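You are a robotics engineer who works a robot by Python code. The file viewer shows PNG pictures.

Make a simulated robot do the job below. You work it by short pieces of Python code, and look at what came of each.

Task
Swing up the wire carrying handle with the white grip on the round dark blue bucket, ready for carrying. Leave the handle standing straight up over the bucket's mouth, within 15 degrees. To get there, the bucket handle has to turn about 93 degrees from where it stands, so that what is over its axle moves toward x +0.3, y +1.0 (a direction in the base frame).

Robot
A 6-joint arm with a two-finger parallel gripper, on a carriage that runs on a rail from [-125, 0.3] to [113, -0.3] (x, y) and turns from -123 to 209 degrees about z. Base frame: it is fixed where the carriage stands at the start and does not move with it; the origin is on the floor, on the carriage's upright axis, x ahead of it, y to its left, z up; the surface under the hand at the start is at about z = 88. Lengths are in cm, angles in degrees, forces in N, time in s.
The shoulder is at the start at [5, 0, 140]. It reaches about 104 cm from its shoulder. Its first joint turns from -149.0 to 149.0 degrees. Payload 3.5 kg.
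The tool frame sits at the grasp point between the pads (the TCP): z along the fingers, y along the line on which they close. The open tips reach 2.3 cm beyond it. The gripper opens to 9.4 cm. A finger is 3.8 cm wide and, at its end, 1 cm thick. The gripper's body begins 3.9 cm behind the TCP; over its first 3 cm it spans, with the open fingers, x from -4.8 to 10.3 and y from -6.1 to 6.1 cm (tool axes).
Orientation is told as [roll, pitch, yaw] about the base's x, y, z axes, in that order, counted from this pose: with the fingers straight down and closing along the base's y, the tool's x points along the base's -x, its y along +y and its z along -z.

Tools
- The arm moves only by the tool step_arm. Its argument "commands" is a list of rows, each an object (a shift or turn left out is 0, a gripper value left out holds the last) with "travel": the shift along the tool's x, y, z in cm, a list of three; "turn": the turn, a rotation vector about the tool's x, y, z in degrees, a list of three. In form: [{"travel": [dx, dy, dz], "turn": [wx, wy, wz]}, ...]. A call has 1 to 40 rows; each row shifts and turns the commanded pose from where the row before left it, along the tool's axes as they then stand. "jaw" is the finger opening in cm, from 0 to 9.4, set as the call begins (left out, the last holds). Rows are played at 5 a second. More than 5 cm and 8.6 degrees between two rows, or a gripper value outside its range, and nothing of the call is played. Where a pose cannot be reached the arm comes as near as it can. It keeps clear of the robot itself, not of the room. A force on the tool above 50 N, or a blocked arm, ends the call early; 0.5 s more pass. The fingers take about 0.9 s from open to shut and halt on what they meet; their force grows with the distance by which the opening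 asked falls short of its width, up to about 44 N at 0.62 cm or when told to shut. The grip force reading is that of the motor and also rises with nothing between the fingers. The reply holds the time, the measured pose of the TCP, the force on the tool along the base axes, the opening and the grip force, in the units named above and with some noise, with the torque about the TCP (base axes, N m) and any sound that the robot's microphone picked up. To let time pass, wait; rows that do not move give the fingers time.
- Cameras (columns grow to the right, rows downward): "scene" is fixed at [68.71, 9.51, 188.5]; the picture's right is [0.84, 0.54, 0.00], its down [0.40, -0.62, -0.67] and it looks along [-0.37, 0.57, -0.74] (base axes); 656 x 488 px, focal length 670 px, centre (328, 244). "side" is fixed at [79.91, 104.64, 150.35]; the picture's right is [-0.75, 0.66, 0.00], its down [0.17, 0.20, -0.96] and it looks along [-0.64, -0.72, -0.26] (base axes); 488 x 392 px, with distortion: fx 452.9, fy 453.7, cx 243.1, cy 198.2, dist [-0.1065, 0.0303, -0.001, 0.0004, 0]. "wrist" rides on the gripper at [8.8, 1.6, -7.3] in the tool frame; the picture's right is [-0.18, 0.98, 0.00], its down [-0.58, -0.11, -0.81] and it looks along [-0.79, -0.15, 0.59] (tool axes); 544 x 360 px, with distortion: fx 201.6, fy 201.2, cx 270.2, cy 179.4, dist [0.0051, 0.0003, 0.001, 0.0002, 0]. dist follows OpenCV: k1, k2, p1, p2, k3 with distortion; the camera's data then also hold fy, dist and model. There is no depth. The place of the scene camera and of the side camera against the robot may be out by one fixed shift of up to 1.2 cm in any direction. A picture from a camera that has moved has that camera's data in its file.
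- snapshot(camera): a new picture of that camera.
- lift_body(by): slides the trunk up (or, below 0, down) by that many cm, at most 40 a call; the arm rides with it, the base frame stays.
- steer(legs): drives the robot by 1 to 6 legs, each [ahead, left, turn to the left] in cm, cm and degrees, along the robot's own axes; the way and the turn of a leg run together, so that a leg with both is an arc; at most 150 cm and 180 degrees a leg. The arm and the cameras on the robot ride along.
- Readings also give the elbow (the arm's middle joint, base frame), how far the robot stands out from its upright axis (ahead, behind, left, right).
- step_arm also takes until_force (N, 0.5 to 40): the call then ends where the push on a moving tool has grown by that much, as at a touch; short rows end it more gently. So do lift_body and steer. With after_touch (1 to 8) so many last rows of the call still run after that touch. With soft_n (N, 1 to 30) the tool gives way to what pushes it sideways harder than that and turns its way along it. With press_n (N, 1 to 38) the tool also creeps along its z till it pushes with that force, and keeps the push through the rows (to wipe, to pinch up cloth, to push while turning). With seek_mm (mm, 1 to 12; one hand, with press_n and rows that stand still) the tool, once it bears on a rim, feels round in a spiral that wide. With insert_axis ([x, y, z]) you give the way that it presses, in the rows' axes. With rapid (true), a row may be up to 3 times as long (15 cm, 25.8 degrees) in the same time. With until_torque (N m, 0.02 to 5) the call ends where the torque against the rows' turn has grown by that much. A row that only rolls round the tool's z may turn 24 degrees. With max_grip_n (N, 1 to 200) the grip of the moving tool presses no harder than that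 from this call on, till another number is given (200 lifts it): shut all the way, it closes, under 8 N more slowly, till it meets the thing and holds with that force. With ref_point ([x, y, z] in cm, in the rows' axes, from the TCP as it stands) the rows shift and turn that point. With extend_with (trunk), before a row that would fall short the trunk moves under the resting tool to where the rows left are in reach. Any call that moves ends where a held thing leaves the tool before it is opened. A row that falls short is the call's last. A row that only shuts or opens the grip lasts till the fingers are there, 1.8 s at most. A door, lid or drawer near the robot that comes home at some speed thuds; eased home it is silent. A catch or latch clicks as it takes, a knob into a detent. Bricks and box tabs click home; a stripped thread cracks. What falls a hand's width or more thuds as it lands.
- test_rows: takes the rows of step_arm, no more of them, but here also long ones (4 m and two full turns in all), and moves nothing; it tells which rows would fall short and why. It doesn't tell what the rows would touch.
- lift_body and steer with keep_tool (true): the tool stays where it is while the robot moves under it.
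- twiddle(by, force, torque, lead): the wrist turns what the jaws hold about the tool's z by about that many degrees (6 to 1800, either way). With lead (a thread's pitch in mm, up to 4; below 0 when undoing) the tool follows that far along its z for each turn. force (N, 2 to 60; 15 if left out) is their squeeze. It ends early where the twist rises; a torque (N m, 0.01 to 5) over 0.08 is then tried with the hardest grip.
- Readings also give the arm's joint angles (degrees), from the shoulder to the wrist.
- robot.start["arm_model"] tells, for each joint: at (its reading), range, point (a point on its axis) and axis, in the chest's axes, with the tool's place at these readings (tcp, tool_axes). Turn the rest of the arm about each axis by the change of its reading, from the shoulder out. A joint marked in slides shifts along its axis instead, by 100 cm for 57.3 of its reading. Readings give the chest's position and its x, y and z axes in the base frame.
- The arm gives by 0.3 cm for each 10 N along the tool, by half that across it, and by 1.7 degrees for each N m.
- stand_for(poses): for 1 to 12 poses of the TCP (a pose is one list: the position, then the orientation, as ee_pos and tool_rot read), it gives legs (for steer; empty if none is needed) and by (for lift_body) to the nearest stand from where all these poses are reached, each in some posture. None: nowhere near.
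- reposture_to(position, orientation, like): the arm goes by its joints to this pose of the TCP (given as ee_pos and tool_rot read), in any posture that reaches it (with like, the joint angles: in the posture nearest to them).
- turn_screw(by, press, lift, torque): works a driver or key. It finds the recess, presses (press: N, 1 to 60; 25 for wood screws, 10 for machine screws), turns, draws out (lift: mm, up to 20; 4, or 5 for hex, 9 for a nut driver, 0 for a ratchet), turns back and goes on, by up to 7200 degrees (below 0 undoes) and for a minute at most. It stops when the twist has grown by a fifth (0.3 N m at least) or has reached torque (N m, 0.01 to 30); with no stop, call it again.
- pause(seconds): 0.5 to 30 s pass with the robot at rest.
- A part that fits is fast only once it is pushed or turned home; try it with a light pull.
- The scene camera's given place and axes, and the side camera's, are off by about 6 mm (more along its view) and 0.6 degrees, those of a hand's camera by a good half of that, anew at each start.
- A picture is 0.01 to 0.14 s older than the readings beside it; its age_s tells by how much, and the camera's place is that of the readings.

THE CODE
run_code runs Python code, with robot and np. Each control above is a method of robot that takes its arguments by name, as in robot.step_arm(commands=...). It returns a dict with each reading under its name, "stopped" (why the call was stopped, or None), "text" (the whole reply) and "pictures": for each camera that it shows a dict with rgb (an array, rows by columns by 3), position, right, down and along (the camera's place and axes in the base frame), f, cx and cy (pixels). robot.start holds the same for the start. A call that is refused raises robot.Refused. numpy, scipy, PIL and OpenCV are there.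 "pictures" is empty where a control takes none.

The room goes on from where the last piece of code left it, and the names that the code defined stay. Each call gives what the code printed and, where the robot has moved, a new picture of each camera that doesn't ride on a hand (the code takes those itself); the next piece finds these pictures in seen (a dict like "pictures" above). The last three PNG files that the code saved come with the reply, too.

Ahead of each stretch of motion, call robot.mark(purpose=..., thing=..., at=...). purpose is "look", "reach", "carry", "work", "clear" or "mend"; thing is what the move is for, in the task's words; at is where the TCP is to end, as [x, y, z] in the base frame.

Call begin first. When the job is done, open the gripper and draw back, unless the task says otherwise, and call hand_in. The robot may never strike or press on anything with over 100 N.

Request:
begin()

```text
The code runs in /workdir/runs/start0.
t: 0.0
ee_pos: [12.85, 58.03, 122.91]
tool_rot: [0.0, 0.0, -0.1]
force: [0.9, 0.6, 0.6]
wrist_torque: [-0.01, 0.01, -0.02]
gripper_width: 9.4
gripper_force: 0.1
joint angles: [-82.3, 0.0, 5.3, 5.3, 0.0, -90.0, 82.3]
elbow: [11.32, 47.92, 140.24]
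trunk travel left (down, up): [-92.5, 4.5]
robot x, y, heading: [-0.21, 0.14, 0.1]
stands out: [134.0, 146.1, 64.1, 21.8]
chest position: [0.11, 0.02, 140.18]
chest axes: [[1.0, 0.0, 0.0], [0.0, 1.0, 0.0], [0.0, 0.0, 1.0]]
at 0 s; pictures: scene, side
```

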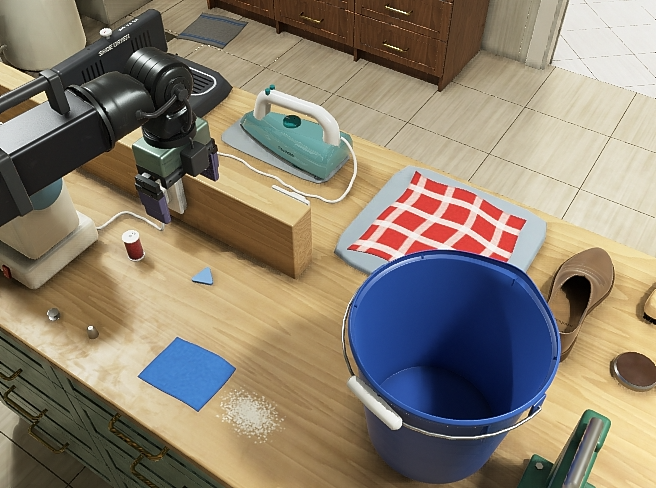

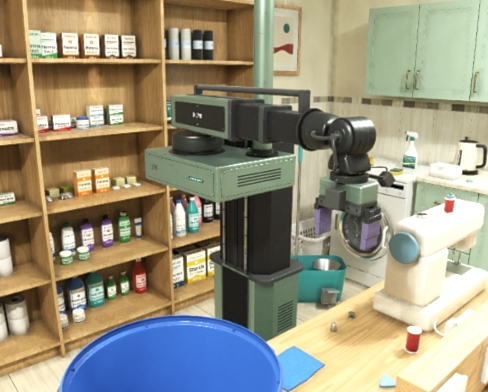

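```python
import numpy as np, cv2
from PIL import Image
s=robot.start
for k,v in s.items():
    if k not in('pictures',): print(k, v)
for c,p in s['pictures'].items():
    print(c,{k:v for k,v in p.items() if k!='rgb'})
im=Image.fromarray(s['pictures']['scene']['rgb'])
im.crop((320,220,600,488)).resize((1120,1072),Image.LANCZOS).save('a.png')
w=robot.snapshot(camera='wrist')
p=w['pictures']['wrist']
print({k:v for k,v in p.items() if k!='rgb'})
Image.fromarray(p['rgb']).resize((1088,720),Image.LANCZOS).save('w.png')
Image.fromarray(s['pictures']['side']['rgb']).resize((976,784),Image.LANCZOS).save('b.png')
```

```text
stopped None
text t: 0.0
ee_pos: [12.85, 58.03, 122.91]
tool_rot: [0.0, 0.0, -0.1]
force: [0.9, 0.6, 0.6]
wrist_torque: [-0.01, 0.01, -0.02]
gripper_width: 9.4
gripper_force: 0.1
joint angles: [-82.3, 0.0, 5.3, 5.3, 0.0, -90.0, 82.3]
elbow: [11.32, 47.92, 140.24]
trunk travel left (down, up): [-92.5, 4.5]
robot x, y, heading: [-0.21, 0.14, 0.1]
stands out: [134.0, 146.1, 64.1, 21.8]
chest position: [0.11, 0.02, 140.18]
chest axes: [[1.0, 0.0, 0.0], [0.0, 1.0, 0.0], [0.0, 0.0, 1.0]]
t 0.0
ee_pos [12.85, 58.03, 122.91]
tool_rot [0.0, 0.0, -0.1]
force [0.9, 0.6, 0.6]
wrist_torque [-0.01, 0.01, -0.02]
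gripper_width 9.4
gripper_force 0.1
joint angles [-82.3, 0.0, 5.3, 5.3, 0.0, -90.0, 82.3]
elbow [11.32, 47.92, 140.24]
trunk travel left (down, up) [-92.5, 4.5]
robot x, y, heading [-0.21, 0.14, 0.1]
stands out [134.0, 146.1, 64.1, 21.8]
chest position [0.11, 0.02, 140.18]
chest axes [[1.0, 0.0, 0.0], [0.0, 1.0, 0.0], [0.0, 0.0, 1.0]]
arm_model {'at': [-82.31, 0.0, 5.31, 5.31, 0.0, -90.0, 82.31], 'range': [[-147.0, 147.0], [0.0, 0.0], [0.0, 14.0], [0.0, 14.0], [-164.0, 164.0], [-115.0, 115.0], [-172.0, 172.0]], 'point': [[5.0, 0.0, -11.0], [5.0, 0.0, 0.0], [9.99, 36.93, 0.0], [11.49, 48.1, 0.0], [11.49, 48.1, 0.0], [12.83, 58.01, 0.0], [12.83, 58.01, -6.5]], 'axis': [[0.0, 0.0, -1.0], [0.0, 0.0, 0.0], [0.1338, 0.991, 0.0], [0.1338, 0.991, 0.0], [0.1338, 0.991, 0.0], [0.991, -0.1338, 0.0], [0.0, 0.0, -1.0]], 'slides': [False, False, True, True, False, False, False], 'tcp': [12.83, 58.01, -17.2], 'tool_axes': [[-1.0, 0.0, 0.0], [0.0, 1.0, 0.0], [0.0, 0.0, -1.0]]}
scene {'position': array([ 68.71,   9.51, 188.5 ]), 'right': array([0.8386, 0.5448, 0.    ]), 'down': array([ 0.4023, -0.6192, -0.6743]), 'along': array([-0.3674,  0.5655, -0.7384]), 'f': 670.4, 'cx': 328.0, 'cy': 244.0, 'age_s': 0.023}
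wrist {'position': array([  3.96,  59.59, 130.27]), 'right': array([ 1.835e-01,  9.830e-01, -6.000e-04]), 'down': array([ 0.5829, -0.1082,  0.8053]), 'along': array([ 0.7916, -0.1481, -0.5928]), 'f': 201.6, 'cx': 270.2, 'cy': 179.4, 'fy': 201.2, 'dist': array([0.0051, 0.0003, 0.001 , 0.0002, 0.    ]), 'model': 'radial', 'age_s': 0.049}
side {'position': array([ 79.91, 104.64, 150.35]), 'right': array([-0.7511,  0.6602,  0.    ]), 'down': array([ 0.1744,  0.1984, -0.9645]), 'along': array([-0.6368, -0.7244, -0.2642]), 'f': 452.9, 'cx': 243.1, 'cy': 198.2, 'fy': 453.7, 'dist': array([-0.1065,  0.0303, -0.001 ,  0.0004,  0.    ]), 'model': 'radial', 'age_s': 0.024}
{'position': array([  3.96,  59.59, 130.27]), 'right': array([ 1.835e-01,  9.830e-01, -6.000e-04]), 'down': array([ 0.5829, -0.1082,  0.8053]), 'along': array([ 0.7916, -0.1481, -0.5928]), 'f': 201.6, 'cx': 270.2, 'cy': 179.4, 'fy': 201.2, 'dist': array([0.0051, 0.0003, 0.001 , 0.0002, 0.    ]), 'model': 'radial', 'age_s': 0.049}
at 0 s; pictures: a.png, w.png, b.png
```

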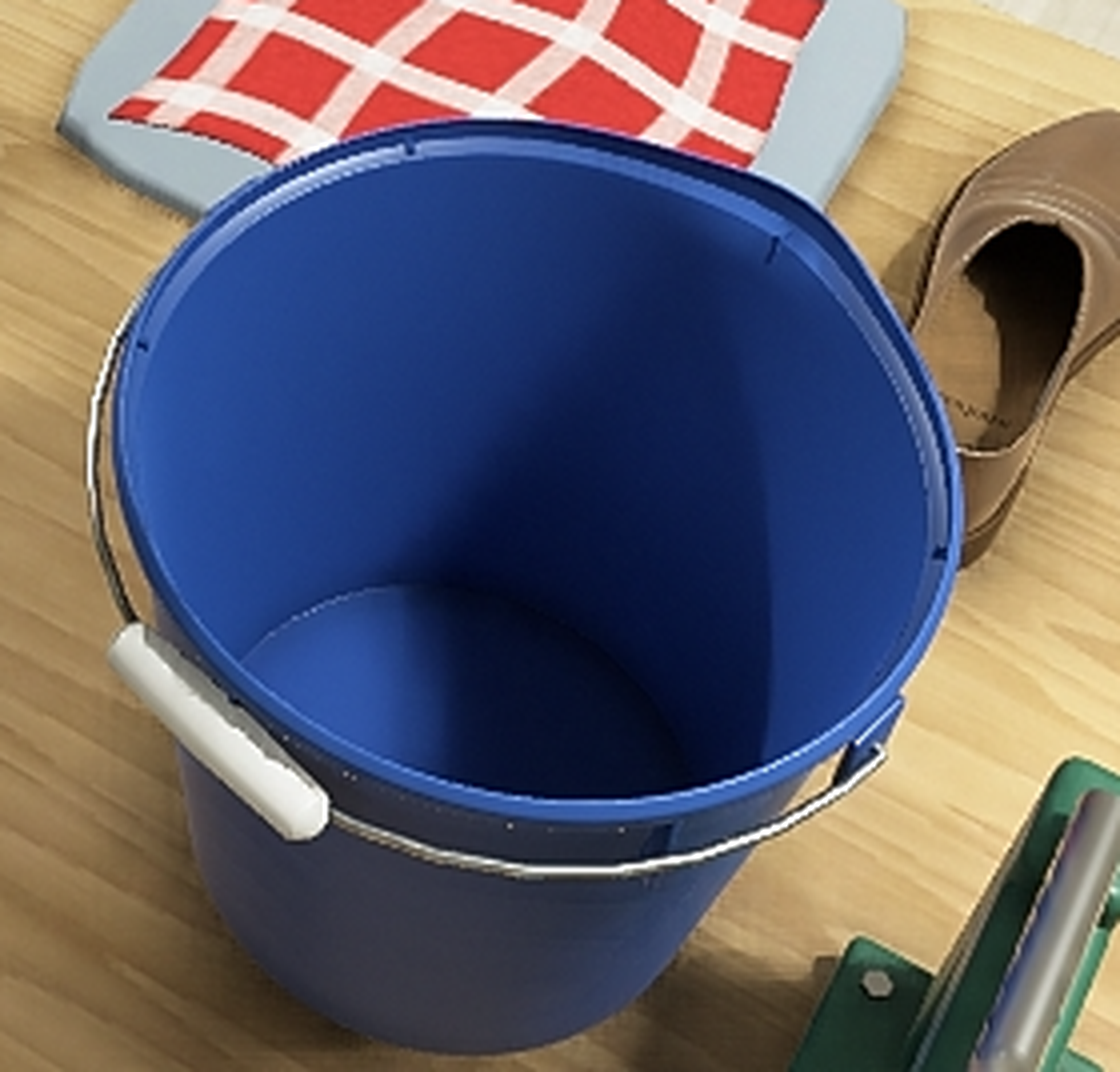

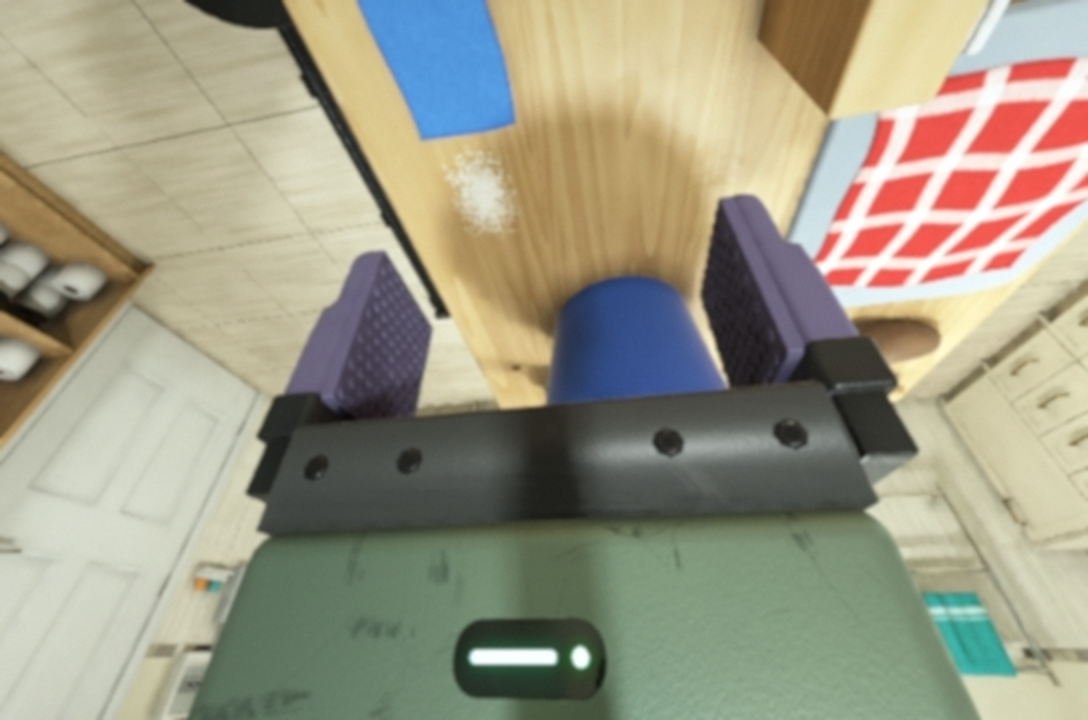

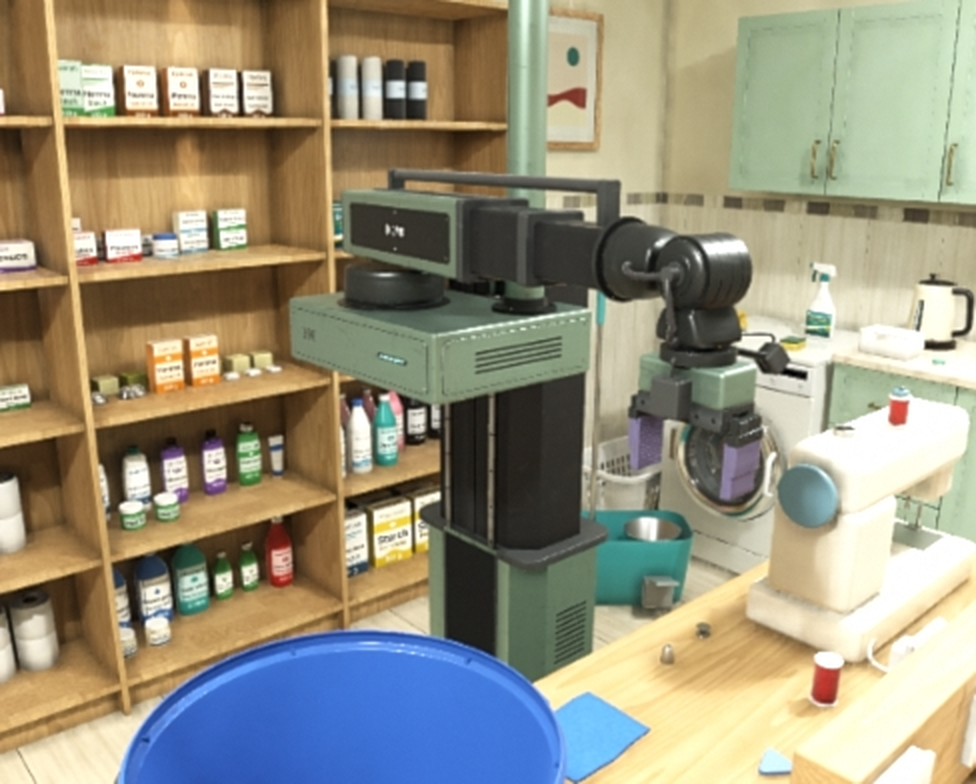

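```python
from scipy.optimize import least_squares
P0=dict(s['pictures']); P0['wrist']=p
def proj(c,X):
    X=np.atleast_2d(np.array(X,float))-c['position']
    x=X@c['right']/(X@c['along']); y=X@c['down']/(X@c['along'])
    if 'dist' in c:
        k1,k2,p1,p2,k3=c['dist']; r2=x*x+y*y; f=1+k1*r2+k2*r2**2+k3*r2**3
        x,y=x*f+2*p1*x*y+p2*(r2+2*x*x), y*f+p1*(r2+2*y*y)+2*p2*x*y
    return np.stack([c['cx']+c['f']*x,c['cy']+c.get('fy',c['f'])*y],-1)
def ray(c,uv):
    K=np.array([[c['f'],0,c['cx']],[0,c.get('fy',c['f']),c['cy']],[0,0,1]])
    n=cv2.undistortPoints(np.array([[uv]],float),K,np.array(c.get('dist',np.zeros(5)),float))[0,0]
    d=c['along']+n[0]*c['right']+n[1]*c['down']; return d/np.linalg.norm(d)
def atz(c,uv,z):
    d=ray(c,uv); return c['position']+d*(z-c['position'][2])/d[2]
sc=P0['scene']; sd=P0['side']
def z4(pts): return [(320+(u+.5)/4-.5,220+(v+.5)/4-.5) for u,v in pts]
rim_sc=z4([(113,430),(125,350),(165,265),(230,195),(310,153),(400,127),(480,120),(560,124),(963,490),(955,580),(915,665),(850,738),(770,790),(670,820),(580,825),(480,812),(380,780),(290,735),(200,655),(150,580),(122,500)])
rim_sd=[((u+.5)/2-.5,(v+.5)/2-.5) for u,v in [(119,775),(135,735),(180,688),(240,655),(300,636),(360,630),(420,634),(480,652),(530,683),(560,725),(567,760)]]
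def res(q):
    r=[]
    for c,pts in((sc,rim_sc),(sd,rim_sd)):
        for uv in pts:
            X=atz(c,uv,q[2]); r.append(np.hypot(X[0]-q[0],X[1]-q[1])-q[3])
    return r
o=least_squares(res,[55,60,116,14]); print(o.x,np.round(o.fun,2))
q=o.x
for z in (q[2],q[2]-2,q[2]-3,q[2]-4,q[2]-5):
    print(z,[np.round(atz(sc,uv,z),1) for uv in z4([(125,640),(315,820),(220,730),(880,752)])])
for uv in z4([(470,1052),(300,990),(600,1020)]): print(atz(sc,uv,88))
for uv in z4([(420,583),(250,652),(650,705)]): print(atz(sc,uv,88.5))
print(proj(sc,s['ee_pos']),proj(sd,s['ee_pos']))
im.crop((330,350,430,450)).resize((1000,1000),Image.BICUBIC).save('a.png')
im.crop((490,360,570,440)).resize((800,800),Image.BICUBIC).save('b.png')
im.crop((110,110,250,250)).resize((980,980),Image.BICUBIC).save('c.png')
```

```text
[ 54.3227886   62.4274744  114.38244491  14.06117663] [ 0.03  0.04  0.15  0.34  0.27  0.29  0.29  0.35  0.02 -0.06 -0.17 -0.12
  0.01  0.05  0.02 -0.01 -0.    0.13  0.13  0.08  0.01  0.02 -0.02 -0.04
 -0.01  0.18  0.03 -0.13 -0.46 -0.56 -0.51 -0.36]
114.38244490589707 [array([ 46.9,  48.4, 114.4]), array([ 54.9,  46.2, 114.4]), array([ 51. ,  47.3, 114.4]), array([ 68.3,  57.6, 114.4])]
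112.38244490589707 [array([ 46.3,  49.4, 112.4]), array([ 54.6,  47.2, 112.4]), array([ 50.5,  48.3, 112.4]), array([ 68.3,  58.9, 112.4])]
111.38244490589707 [array([ 46. ,  50. , 111.4]), array([ 54.4,  47.7, 111.4]), array([ 50.3,  48.8, 111.4]), array([ 68.3,  59.6, 111.4])]
110.38244490589707 [array([ 45.7,  50.5, 110.4]), array([ 54.2,  48.2, 110.4]), array([ 50.1,  49.3, 110.4]), array([ 68.3,  60.2, 110.4])]
109.38244490589707 [array([ 45.4,  51. , 109.4]), array([ 54. ,  48.7, 109.4]), array([ 49.8,  49.8, 109.4]), array([ 68.3,  60.9, 109.4])]
[59.7017172  54.06669548 88.        ]
[53.03578254 52.67744715 88.        ]
[63.3403195  57.93681944 88.        ]
[48.52403532 71.3262237  88.5       ]
[44.04605063 64.3550108  88.5       ]
[59.34385297 71.28055876 88.5       ]
[[186.04732061 186.35287119]] [[348.47589489 227.92183648]]
at 0 s; pictures: a.png, b.png, c.png
```

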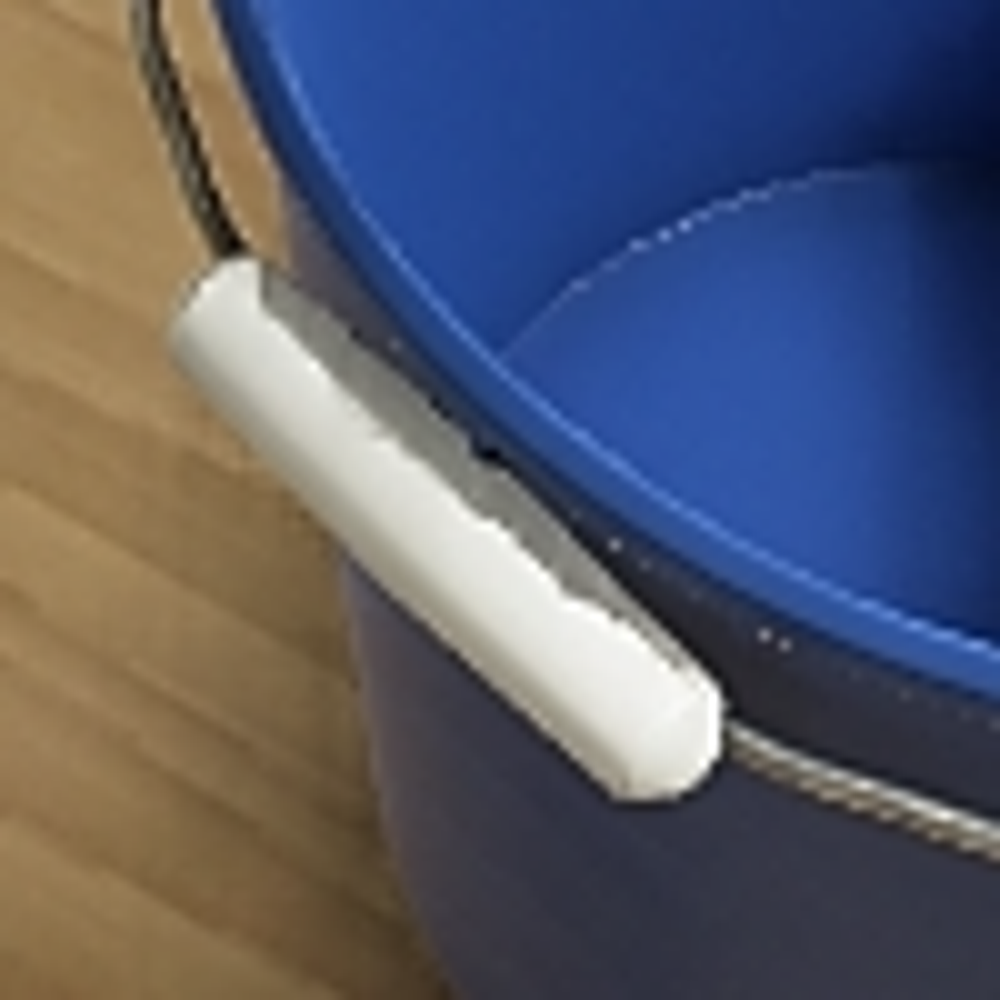

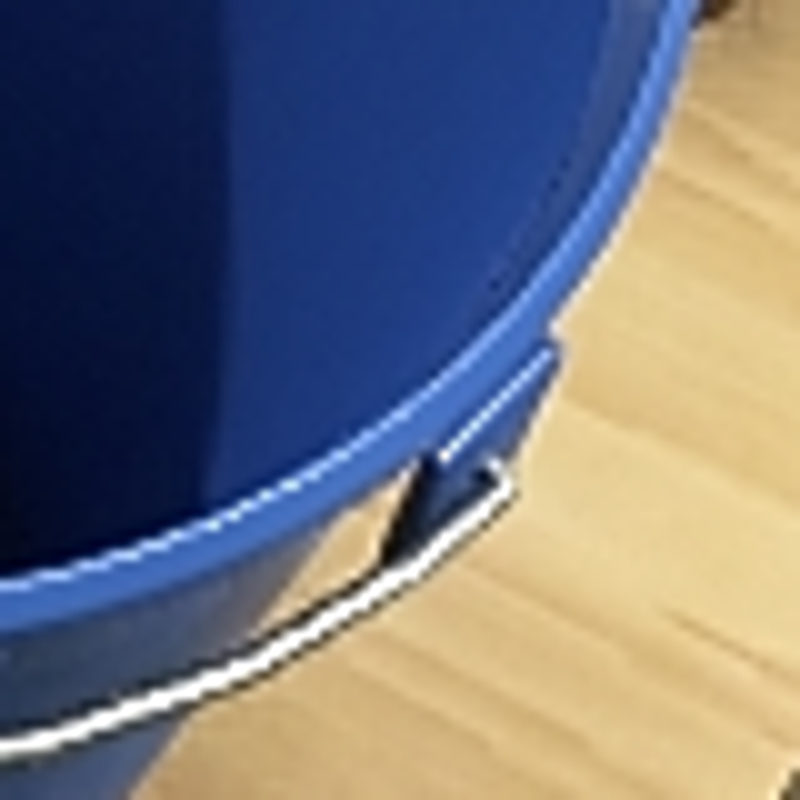

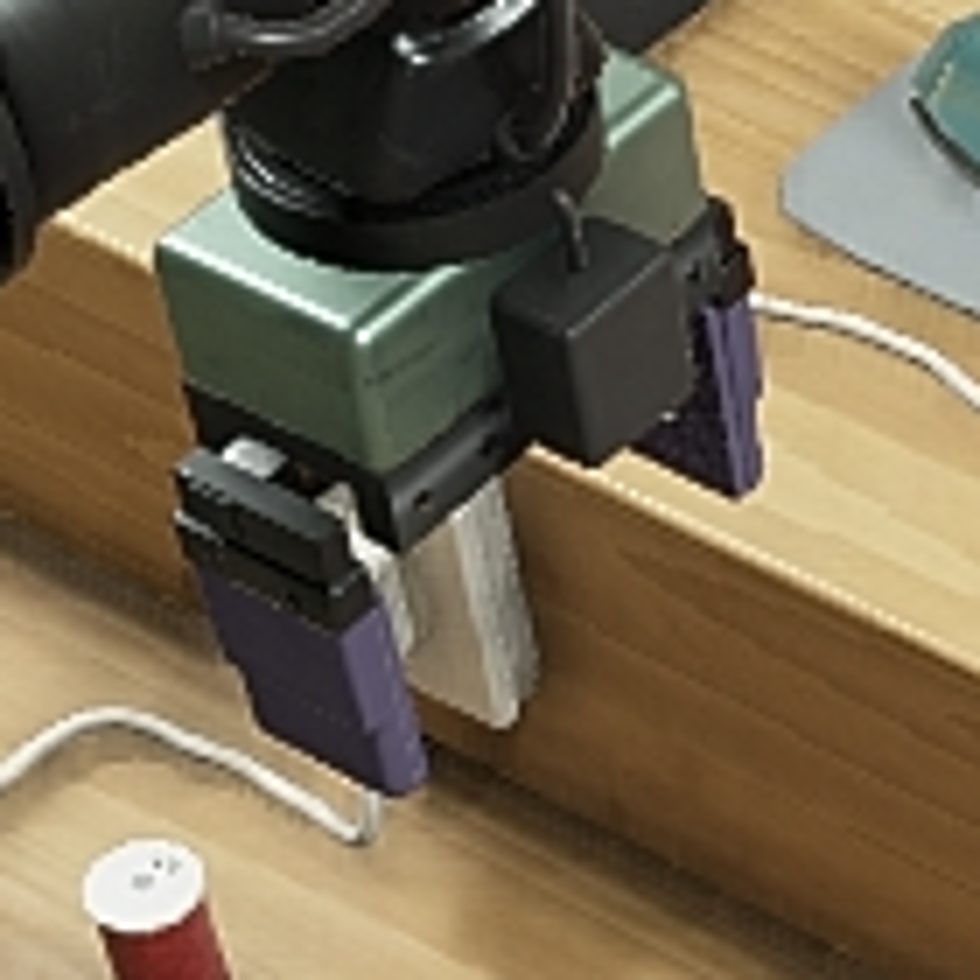

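```python
from scipy.spatial.transform import Rotation as Rot
from PIL import ImageDraw
R0=np.diag([-1.,1,-1])
def Rof(rpy): return Rot.from_euler('xyz',rpy,degrees=True).as_matrix()@R0
def rpyof(R): return Rot.from_matrix(R@R0.T).as_euler('xyz',degrees=True)
def avg(cam,n=6):
    a=[robot.snapshot(camera=cam)['pictures'][cam] for _ in range(n)]
    c=dict(a[-1]); c['rgb']=np.mean([x['rgb'] for x in a],0).round().astype(np.uint8)
    for k in('position','right','down','along'): c[k]=np.mean([x[k] for x in a],0)
    return c
def crop(c,box,k,name,pts=None,lines=None):
    I=Image.fromarray(c['rgb']).crop(box); I=I.resize((I.width*k,I.height*k),Image.BICUBIC); d=ImageDraw.Draw(I)
    f=lambda X:[((u-box[0]+.5)*k,(v-box[1]+.5)*k) for u,v in proj(c,X)]
    if pts is not None:
        for u,v in f(pts): d.ellipse((u-2,v-2,u+2,v+2),fill=(255,0,0))
    for L in (lines or []): d.line(f(L),fill=(0,255,0),width=1)
    I.save(name)
sc=avg('scene'); sd=avg('side'); w0=avg('wrist')
def tips(r):
    R=Rof(r['tool_rot']); h=r['gripper_width']/2
    return [np.array(r['ee_pos'])+np.array([[1.9,sg*h,2.3],[1.9,sg*(h+1),2.3],[-1.9,sg*(h+1),2.3],[-1.9,sg*h,2.3],[1.9,sg*h,2.3]])@R.T for sg in(1,-1)]
crop(sc,(125,140,235,240),9,'a.png',lines=tips(s))
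crop(sd,(300,185,400,265),10,'b.png',lines=tips(s))
crop(w0,(120,60,480,240),3,'c.png',lines=tips(s))
```

```text
at 0 s; pictures: a.png, b.png, c.png
```

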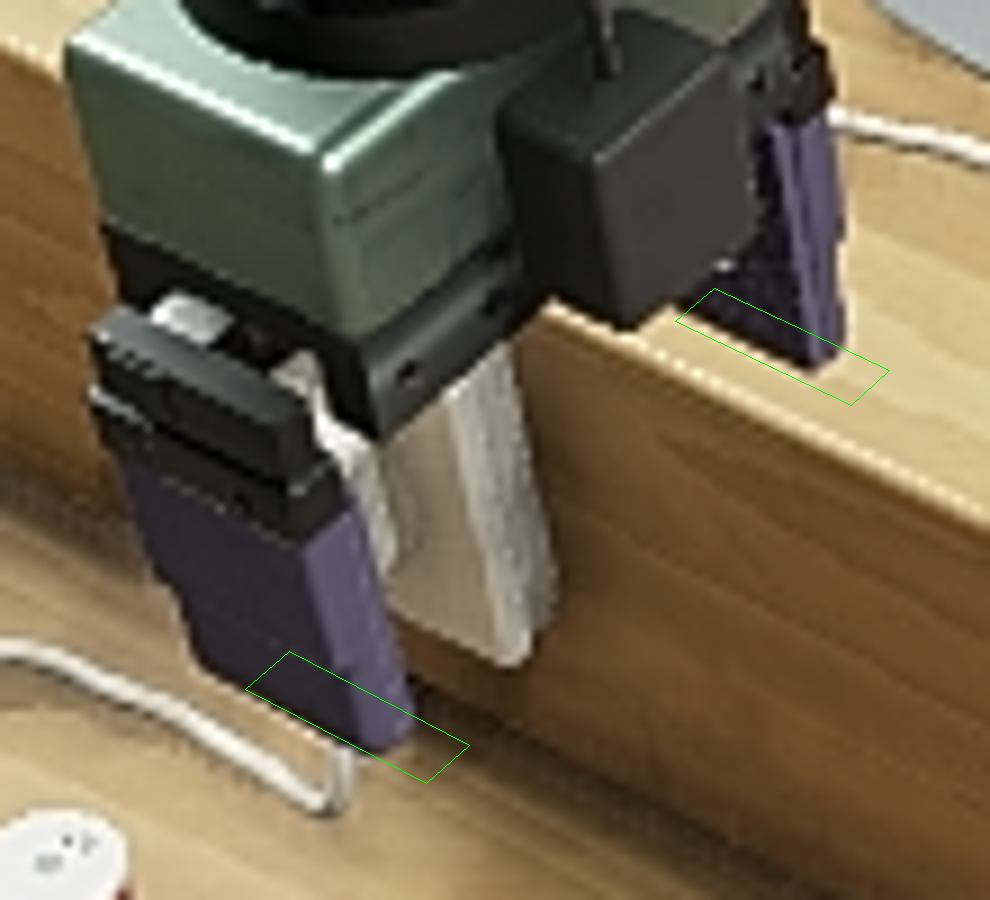

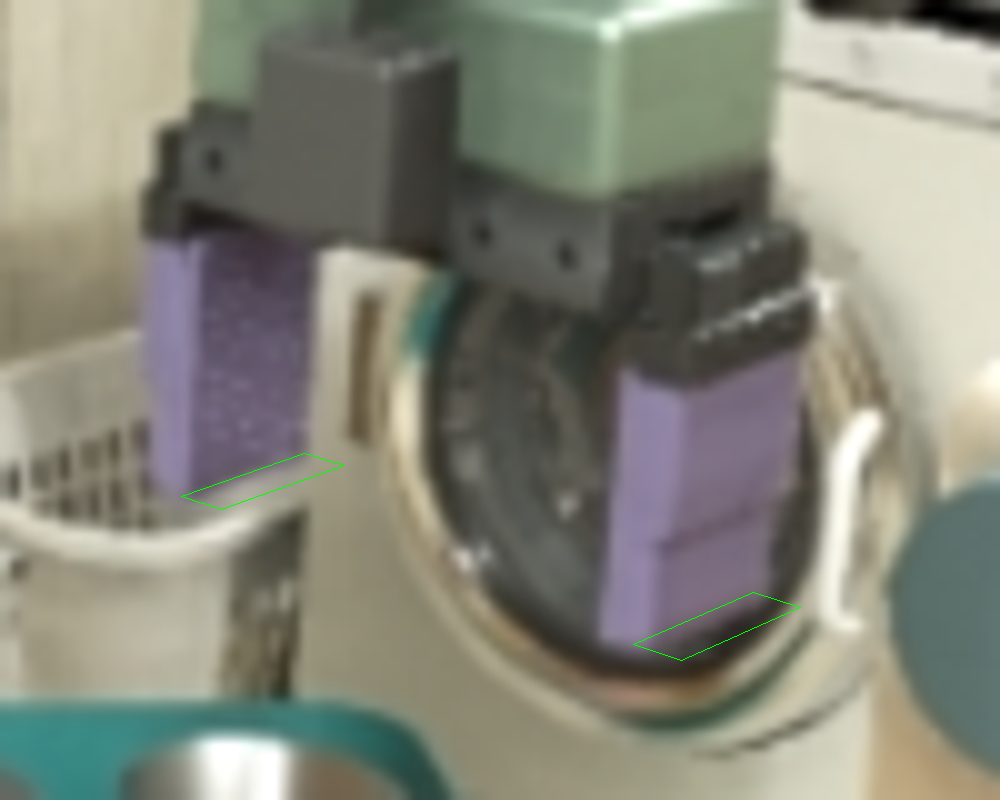

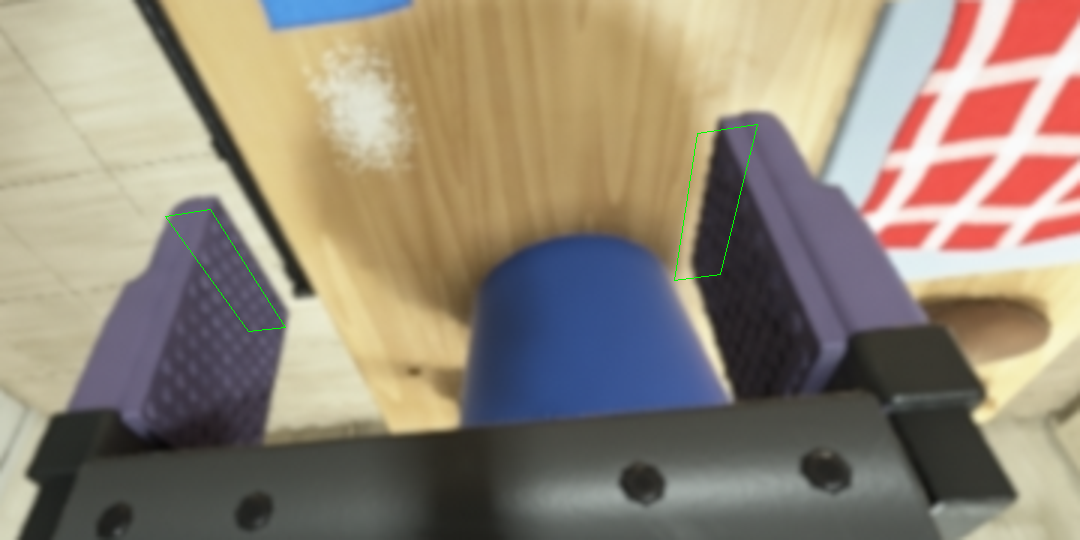

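```python
def rows_from(poses,p0,Rc):
    rows=[]; pc=np.array(p0,float)
    for pn,Rn in poses:
        rows.append({'travel':(Rc.T@(pn-pc)).round(4).tolist(),'turn':Rot.from_matrix(Rc.T@Rn).as_rotvec(degrees=True).round(4).tolist()})
        pc,Rc=np.array(pn,float),Rn
    return rows
def Rtool(down,yaw): return Rof([90-down,0,yaw])
print(Rtool(0,-15).round(2))
print('edge',atz(sc,(0,330),88),atz(sc,(245,488),88))
yaw=-15.; n=np.array([-np.sin(np.radians(yaw)),np.cos(np.radians(yaw)),0]); Z=np.array([0,0,1.])
C=np.array([55.0,62.6,112.3]); Rh=14.9
def grip_at(a): return C+Rh*(-n*np.cos(np.radians(a))+Z*np.sin(np.radians(a)))
G=grip_at(-3); print(G)
p0=np.array(s['ee_pos']); Rs=Rof(s['tool_rot'])
pre=G-7*n
poses=[(pre,Rtool(0,yaw)),(G-1.6*n,Rtool(0,yaw))]
for a in np.linspace(-3,90,11)[1:]:
    d=min(a+3,30+(a-27)*30/63); R=Rtool(d,yaw); poses.append((grip_at(a)-1.6*R[:,2],R))
poses.append((poses[-1][0]-poses[-1][1][:,2]*5,Rtool(45,yaw)))
print(robot.test_rows(commands=rows_from(poses,p0,Rs))['text'])
print(robot.stand_for(poses=[list(p)+list(rpyof(R)) for p,R in poses[:12]])['text'])
```

```text
[[-0.97  0.    0.26]
 [ 0.26  0.    0.97]
 [ 0.    1.   -0.  ]]
edge [-19.75114979  36.2546489   88.        ] [35.53049149 37.36555711 88.        ]
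[ 51.1488813   48.22742933 111.52019425]
would fall short: row 1, 2, 3, 4, 5, 6, 7, 8, 9, 10, 11, 12, 13 (row 1: the arm can't take that pose from this posture; short by 41.2 cm and 90.0 degrees; no clear posture reaches the last pose from here; with extend_with the robot looks for a place from which the rows are in reach)
legs: None
by: None
at 0 s; pictures: scene, side
```

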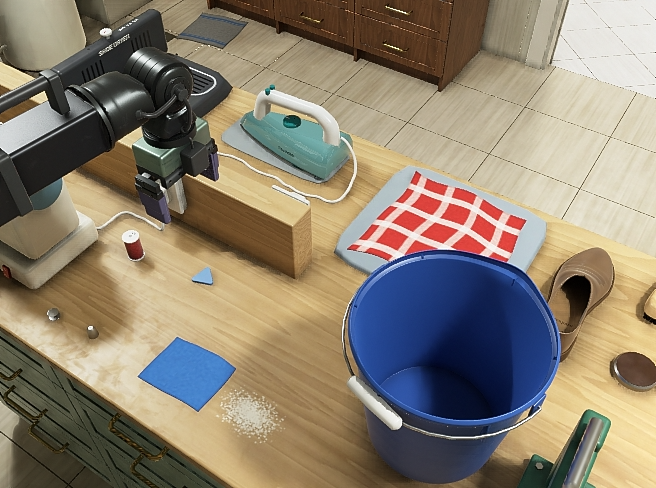

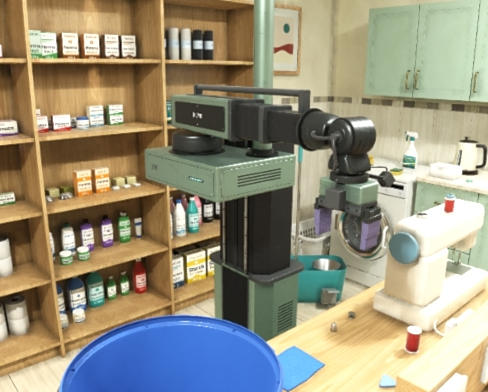

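```python
from scipy.spatial.transform import Slerp
def T(poses,p=None,R=None):
    return robot.test_rows(commands=rows_from(poses,p0 if p is None else p,Rs if R is None else R))['text']
print('down',T([(p0-Z*k*2,Rs) for k in range(1,16)]))
print('up',T([(p0+Z*k*1,Rs) for k in range(1,10)]))
print('x',T([(p0+np.array([3,-1,0])*k,Rs) for k in range(1,14)]))
print('pitch',T([(p0,Rtool(90-5*k,0)) for k in range(1,18)]))
def line(pa,Ra,pb,Rb,N):
    sl=Slerp([0,1],Rot.from_matrix([Ra,Rb])); return [(pa+(pb-pa)*t,sl(t).as_matrix()) for t in np.linspace(0,1,N+1)[1:]]
print('line',T(line(p0,Rs,pre,Rtool(0,yaw),20)))
for p_,R_ in poses: print(p_.round(1),rpyof(R_).round(0),robot.stand_for(poses=[list(p_)+list(rpyof(R_))])['text'].replace('\n',' '))
```

```text
down would fall short: row 1, 2, 3, 4, 5, 6, 7, 8, 9, 10, 11, 12, 13, 14, 15 (row 1: the arm can't take that pose from this posture; short by 2.0 cm and 0.0 degrees; the last pose is in reach with the trunk moved by -30.0 cm; with extend_with the robot looks for a place from which the rows are in reach)
up would fall short: row 1, 2, 3, 4, 5, 6, 7, 8, 9 (row 1: the arm can't take that pose from this posture; short by 1.0 cm and 0.0 degrees; no clear posture reaches the last pose from here; with extend_with the robot looks for a place from which the rows are in reach)
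x every row is in reach
pitch would fall short: row 3, 9, 10, 11, 12, 13, 14, 15, 16, 17 (row 3: the arm can't take that pose from this posture; short by 0.3 cm and 5.0 degrees; no clear posture reaches the last pose from here; with extend_with the robot looks for a place from which the rows are in reach)
line would fall short: row 1, 2, 3, 4, 5, 6, 7, 8, 9, 10, 11, 12, 13, 14, 15, 16, 17, 18, 19, 20 (row 1: the arm can't take that pose from this posture; short by 1.6 cm and 3.0 degrees; no clear posture reaches the last pose from here; with extend_with the robot looks for a place from which the rows are in reach)
[ 49.3  41.5 111.5] [ 90.   0. -15.] legs: None by: None
[ 50.7  46.7 111.5] [ 90.   0. -15.] legs: None by: None
[ 50.8  46.8 114.2] [ 81.  -0. -15.] legs: None by: None
[ 50.9  47.3 116.8] [ 71.   0. -15.] legs: None by: None
[ 51.1  48.2 119.3] [ 62.   0. -15.] legs: None by: None
[ 51.5  49.4 121.6] [ 57.   0. -15.] legs: None by: None
[ 51.9  50.9 123.5] [ 52.   0. -15.] legs: None by: None
[ 52.4  52.8 125.2] [ 48.   0. -15.] legs: None by: None
[ 52.9  54.8 126.6] [ 43.   0. -15.] legs: None by: None
[ 53.5  57.  127.7] [ 39.   0. -15.] legs: None by: None
[ 54.1  59.4 128.3] [ 34.   0. -15.] legs: None by: None
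[ 54.8  61.8 128.6] [ 30.   0. -15.] legs: None by: None
[ 54.1  59.4 132.9] [ 45.   0. -15.] legs: None by: None
at 0 s; pictures: scene, side
```

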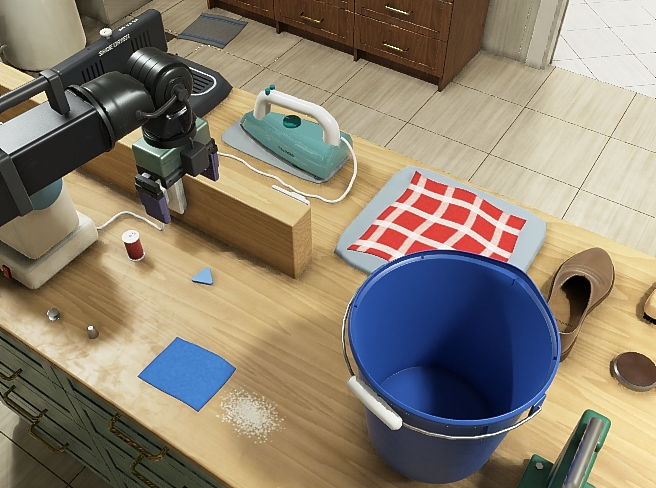

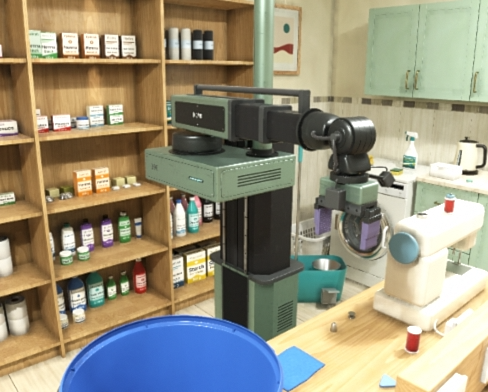

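```python
for st in (0.1,0.2,0.3,0.4,0.5,0.6,0.7,0.8,0.9,1.0,1.2,1.5,3,4):
    print('down',st,T([(p0-Z*k*st,Rs) for k in range(1,31)])[:260])
for st in (0.2,0.4,0.6,0.8):
    print('up',st,T([(p0+Z*k*st,Rs) for k in range(1,int(5/st)+1)])[:260])
```

```text
down 0.1 would fall short: row 3, 6, 16, 19, 22, 26 (row 3: the arm can't take that pose from this posture; short by 0.3 cm and 0.0 degrees; no clear posture reaches the last pose from here; with extend_with the robot looks for a place from which the rows are in reach)
down 0.2 would fall short: row 2, 4, 6, 8, 10, 12, 14, 16, 18, 20, 22, 24, 26, 28, 30 (row 2: the arm can't take that pose from this posture; short by 0.4 cm and 0.0 degrees; no clear posture reaches the last pose from here; with extend_with the robot looks for a place
down 0.3 would fall short: row 3, 5, 9, 11, 15, 17, 18, 19, 20, 22, 26, 27, 28 (row 3: the arm can't take that pose from this posture; short by 0.3 cm and 0.0 degrees; no clear posture reaches the last pose from here; with extend_with the robot looks for a place from w
down 0.4 would fall short: row 1, 2, 3, 4, 5, 6, 7, 8, 9, 10, 11, 12, 13, 14, 15, 16, 17, 18, 19, 20, 21, 22, 23, 24, 25, 26, 27, 28, 29, 30 (row 1: the arm can't take that pose from this posture; short by 0.4 cm and 0.0 degrees; no clear posture reaches the last pose 
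down 0.5 would fall short: row 1, 2, 3, 4, 5, 6, 7, 8, 9, 10, 11, 12, 13, 14, 15, 16, 17, 18, 19, 20, 21, 22, 23, 24, 25, 26, 27, 28, 29, 30 (row 1: the arm can't take that pose from this posture; short by 0.5 cm and 0.0 degrees; the last pose is in reach with the trun
down 0.6 would fall short: row 1, 2, 3, 4, 5, 6, 7, 8, 9, 10, 11, 12, 13, 14, 15, 16, 17, 18, 19, 20, 21, 22, 23, 24, 25, 26, 27, 28, 29, 30 (row 1: the arm can't take that pose from this posture; short by 0.6 cm and 0.0 degrees; no clear posture reaches the last pose 
down 0.7 would fall short: row 1, 2, 3, 4, 5, 6, 7, 8, 9, 10, 11, 12, 13, 14, 15, 16, 17, 18, 19, 20, 21, 22, 23, 24, 25, 26, 27, 28, 29, 30 (row 1: the arm can't take that pose from this posture; short by 0.7 cm and 0.0 degrees; no clear posture reaches the last pose 
down 0.8 would fall short: row 1, 2, 3, 4, 5, 6, 7, 8, 9, 10, 11, 12, 13, 14, 15, 16, 17, 18, 19, 20, 21, 22, 23, 24, 25, 26, 27, 28, 29, 30 (row 1: the arm can't take that pose from this posture; short by 0.8 cm and 0.0 degrees; no clear posture reaches the last pose 
down 0.9 would fall short: row 1, 2, 3, 4, 5, 6, 7, 8, 9, 10, 11, 12, 13, 14, 15, 16, 17, 18, 19, 20, 21, 22, 23, 24, 25, 26, 27, 28, 29, 30 (row 1: the arm can't take that pose from this posture; short by 0.9 cm and 0.0 degrees; no clear posture reaches the last pose 
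down 1.0 would fall short: row 1, 2, 3, 4, 5, 6, 7, 8, 9, 10, 11, 12, 13, 14, 15, 16, 17, 18, 19, 20, 21, 22, 23, 24, 25, 26, 27, 28, 29, 30 (row 1: the arm can't take that pose from this posture; short by 1.0 cm and 0.0 degrees; the last pose is in reach with the trun
down 1.2 would fall short: row 1, 2, 3, 4, 5, 6, 7, 8, 9, 10, 11, 12, 13, 14, 15, 16, 17, 18, 19, 20, 21, 22, 23, 24, 25, 26, 27, 28, 29, 30 (row 1: the arm can't take that pose from this posture; short by 1.2 cm and 0.0 degrees; no clear posture reaches the last pose 
down 1.5 would fall short: row 1, 2, 3, 4, 5, 6, 7, 8, 9, 10, 11, 12, 13, 14, 15, 16, 17, 18, 19, 20, 21, 22, 23, 24, 25, 26, 27, 28, 29, 30 (row 1: the arm can't take that pose from this posture; short by 1.5 cm and 0.0 degrees; the last pose is in reach with the trun
down 3 would fall short: row 1, 2, 3, 4, 5, 6, 7, 8, 9, 10, 11, 12, 13, 14, 15, 16, 17, 18, 19, 20, 21, 22, 23, 24, 25, 26, 27, 28, 29, 30 (row 1: the arm can't take that pose from this posture; short by 2.9 cm and 0.0 degrees; no clear posture reaches the last pose 
down 4 would fall short: row 1, 2, 3, 4, 5, 6, 7, 8, 9, 10, 11, 12, 13, 14, 15, 16, 17, 18, 19, 20, 21, 22, 23, 24, 25, 26, 27, 28, 29, 30 (row 1: the arm can't take that pose from this posture; short by 3.9 cm and 0.0 degrees; no clear posture reaches the last pose 
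up 0.2 would fall short: row 2, 4, 6, 8, 10, 12, 14, 16, 18, 20, 23, 25 (row 2: the arm can't take that pose from this posture; short by 0.4 cm and 0.0 degrees; no clear posture reaches the last pose from here; with extend_with the robot looks for a place from which 
up 0.4 would fall short: row 1, 2, 3, 4, 5, 6, 7, 8, 9, 10, 11, 12 (row 1: the arm can't take that pose from this posture; short by 0.4 cm and 0.0 degrees; no clear posture reaches the last pose from here; with extend_with the robot looks for a place from which the r
up 0.6 would fall short: row 1, 2, 3, 4, 5, 6, 7, 8 (row 1: the arm can't take that pose from this posture; short by 0.6 cm and 0.0 degrees; no clear posture reaches the last pose from here; with extend_with the robot looks for a place from which the rows are in reac
up 0.8 would fall short: row 1, 2, 3, 4, 5, 6 (row 1: the arm can't take that pose from this posture; short by 0.8 cm and 0.0 degrees; no clear posture reaches the last pose from here; with extend_with the robot looks for a place from which the rows are in reach)
at 0 s; pictures: scene, side
```

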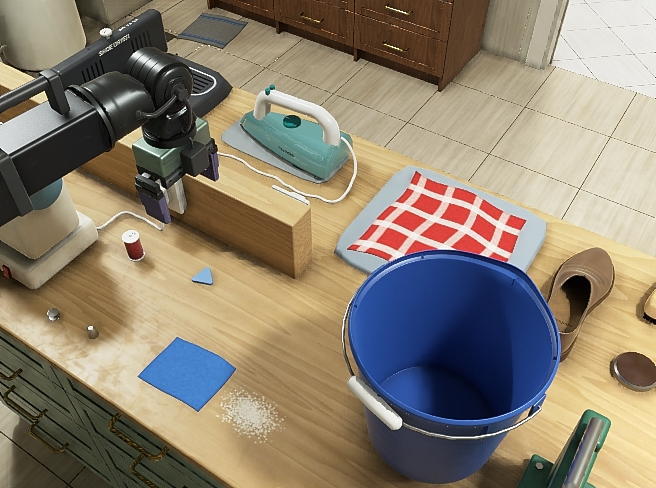

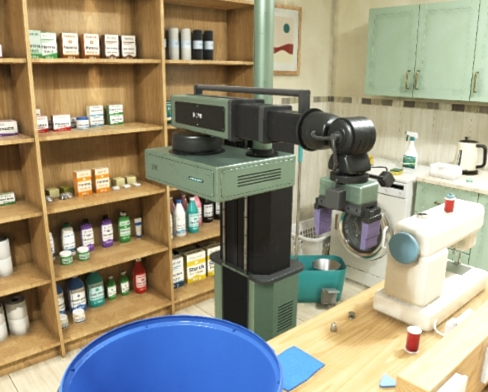

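```python
L=17.2
def short(t): return t.split('(row')[0]+'|'+(t.split('short by')[1][:30] if 'short by' in t else '')
W0=p0-L*Rs[:,2]; Rp=Rtool(0,yaw); Wp=pre-L*Rp[:,2]
def wline(Wa,Ra,Wb,Rb,N): return [(W+L*R[:,2],R) for W,R in line(Wa,Ra,Wb,Rb,N)]
for dz in (0,-1,-2,-3,-4,-6,-10,-20,-28.6,2,4):
    Wb=Wp.copy(); Wb[2]=W0[2]+dz
    print(dz,short(T(wline(W0,Rs,Wb,Rp,20))))
for dz in (0.1,0.2,0.3,0.5,1):
    print('diag',dz,short(T([(p0+np.array([1.5,-0.5,-dz])*k,Rs) for k in range(1,25)])))
for st in (1,2,3,4,6,8):
    print('pitch',st,short(T([(p0,Rtool(90-st*k,0)) for k in range(1,min(40,int(85/st)))])))
```

```text
0 every row is in reach|
-1 would fall short: row 5, 14 | 0.9 cm and 2.0 degrees; no cl
-2 would fall short: row 3, 9, 14, 19 | 1.0 cm and 2.0 degrees; no cl
-3 would fall short: row 3, 11, 16 | 1.9 cm and 5.0 degrees; no cl
-4 would fall short: row 2, 4, 20 | 1.0 cm and 2.0 degrees; no cl
-6 would fall short: row 1, 3, 5, 9 | 0.7 cm and 2.0 degrees; no cl
-10 would fall short: row 1, 2, 3, 4, 5, 7, 11, 16, 19 | 1.0 cm and 2.0 degrees; the l
-20 would fall short: row 1, 2, 3, 4, 5, 6, 7, 8, 9, 11, 17 | 1.8 cm and 4.0 degrees; the l
-28.6 would fall short: row 1, 2, 3, 4, 5, 6, 7, 8, 9, 10, 11, 13, 18 | 2.2 cm and 4.0 degrees; no cl
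2 would fall short: row 2, 5, 6, 7, 8, 9, 10, 11, 12, 13, 14, 15, 16, 17, 18, 19, 20 | 1.0 cm and 2.0 degrees; no cl
4 would fall short: row 2, 4, 5, 6, 7, 8, 9, 10, 11, 12, 13, 14, 15, 16, 17, 18, 19, 20 | 1.9 cm and 5.0 degrees; no cl
diag 0.1 would fall short: row 3, 5, 9, 13, 17, 20, 23 | 0.9 cm and 0.0 degrees; no cl
diag 0.2 would fall short: row 2, 3, 5, 7, 9, 11, 13, 15, 17, 19, 20, 22, 24 | 1.6 cm and 0.0 degrees; no cl
diag 0.3 would fall short: row 1, 2, 3, 4, 5, 6, 7, 8, 9, 10, 11, 12, 14, 15, 17, 18, 19, 20, 22, 23, 24 | 0.7 cm and 0.0 degrees; no cl
diag 0.5 would fall short: row 1, 2, 3, 4, 5, 6, 7, 8, 9, 10, 11, 12, 13, 14, 15, 16, 17, 18, 19, 20, 21, 22, 23, 24 | 0.9 cm and 0.0 degrees; no cl
diag 1 would fall short: row 1, 2, 3, 4, 5, 6, 7, 8, 9, 10, 11, 12, 13, 14, 15, 16, 17, 18, 19, 20, 21, 22, 23, 24 | 1.7 cm and 0.0 degrees; no cl
pitch 1 every row is in reach|
pitch 2 every row is in reach|
pitch 3 would fall short: row 4, 6, 8 | 0.2 cm and 3.0 degrees; no cl
pitch 4 would fall short: row 3, 5, 11, 12, 13, 14, 15, 16, 17, 18, 19, 20 | 0.2 cm and 4.0 degrees; no cl
pitch 6 would fall short: row 2, 3, 4, 5, 6, 7, 8, 9, 10, 11, 12, 13 | 0.2 cm and 3.0 degrees; no cl
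pitch 8 would fall short: row 2, 3, 4, 5, 6, 7, 8, 9 | 0.1 cm and 8.0 degrees; no cl
at 0 s; pictures: scene, side
```

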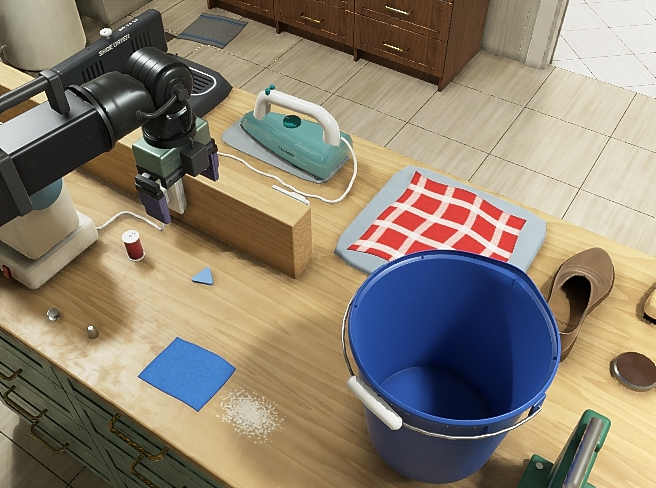

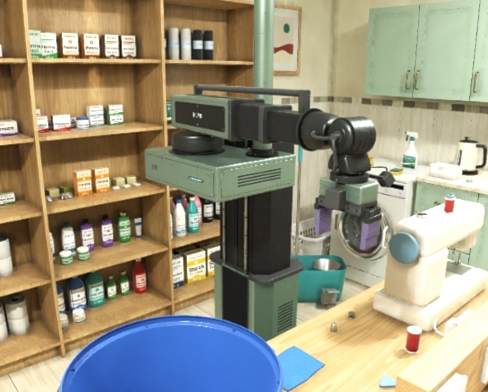

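```python
def ease(N,a=0.2):
    t=(np.arange(N)+.5)/N; v=np.minimum(1,np.minimum(t,1-t)/a); return np.cumsum(v)/v.sum()
sl=Slerp([0,1],Rot.from_matrix([Rs,Rp]))
ctrl=np.array([34,43,117.])
path=[((1-t)**2*p0+2*t*(1-t)*ctrl+t*t*pre,sl(min(t,1)).as_matrix()) for t in ease(22)]
robot.mark(purpose='reach',thing='white grip of the bucket handle',at=(G-1.6*n).round(1).tolist())
r=robot.step_arm(commands=rows_from(path,p0,Rs),jaw=5.0)
print(r['text']); print(pre)
w1=avg('wrist'); Image.fromarray(w1['rgb']).resize((1088,720),Image.BICUBIC).save('w.png')
```

```text
t: 0.9
ee_pos: [13.5, 57.66, 122.77]
tool_rot: [1.1, -0.3, 0.0]
force: [-0.4, -0.4, -0.1]
wrist_torque: [0.01, 0.0, -0.01]
gripper_width: 5.02
gripper_force: 0.1
joint angles: [-81.6, 0.0, 5.1, 5.1, -0.1, -88.8, 81.6]
elbow: [12.07, 47.34, 140.0]
out of reach, approached as far as the arm can: row 2 (row 2: the arm can't take that pose from this posture; short by 0.7 cm and 1.0 degrees)
joints allow a turn about the tool's z of: [90.0, -250.0]
trunk travel left (down, up): [-92.5, 4.5]
robot x, y, heading: [-0.21, 0.14, 0.1]
stands out: [134.0, 146.1, 62.3, 21.9]
chest position: [0.11, 0.02, 140.18]
chest axes: [[1.0, 0.0, 0.0], [0.0, 1.0, 0.0], [0.0, 0.0, 1.0]]
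[ 49.33714798  41.46594854 111.52019425]
at 1 s; pictures: scene, side, w.png
```

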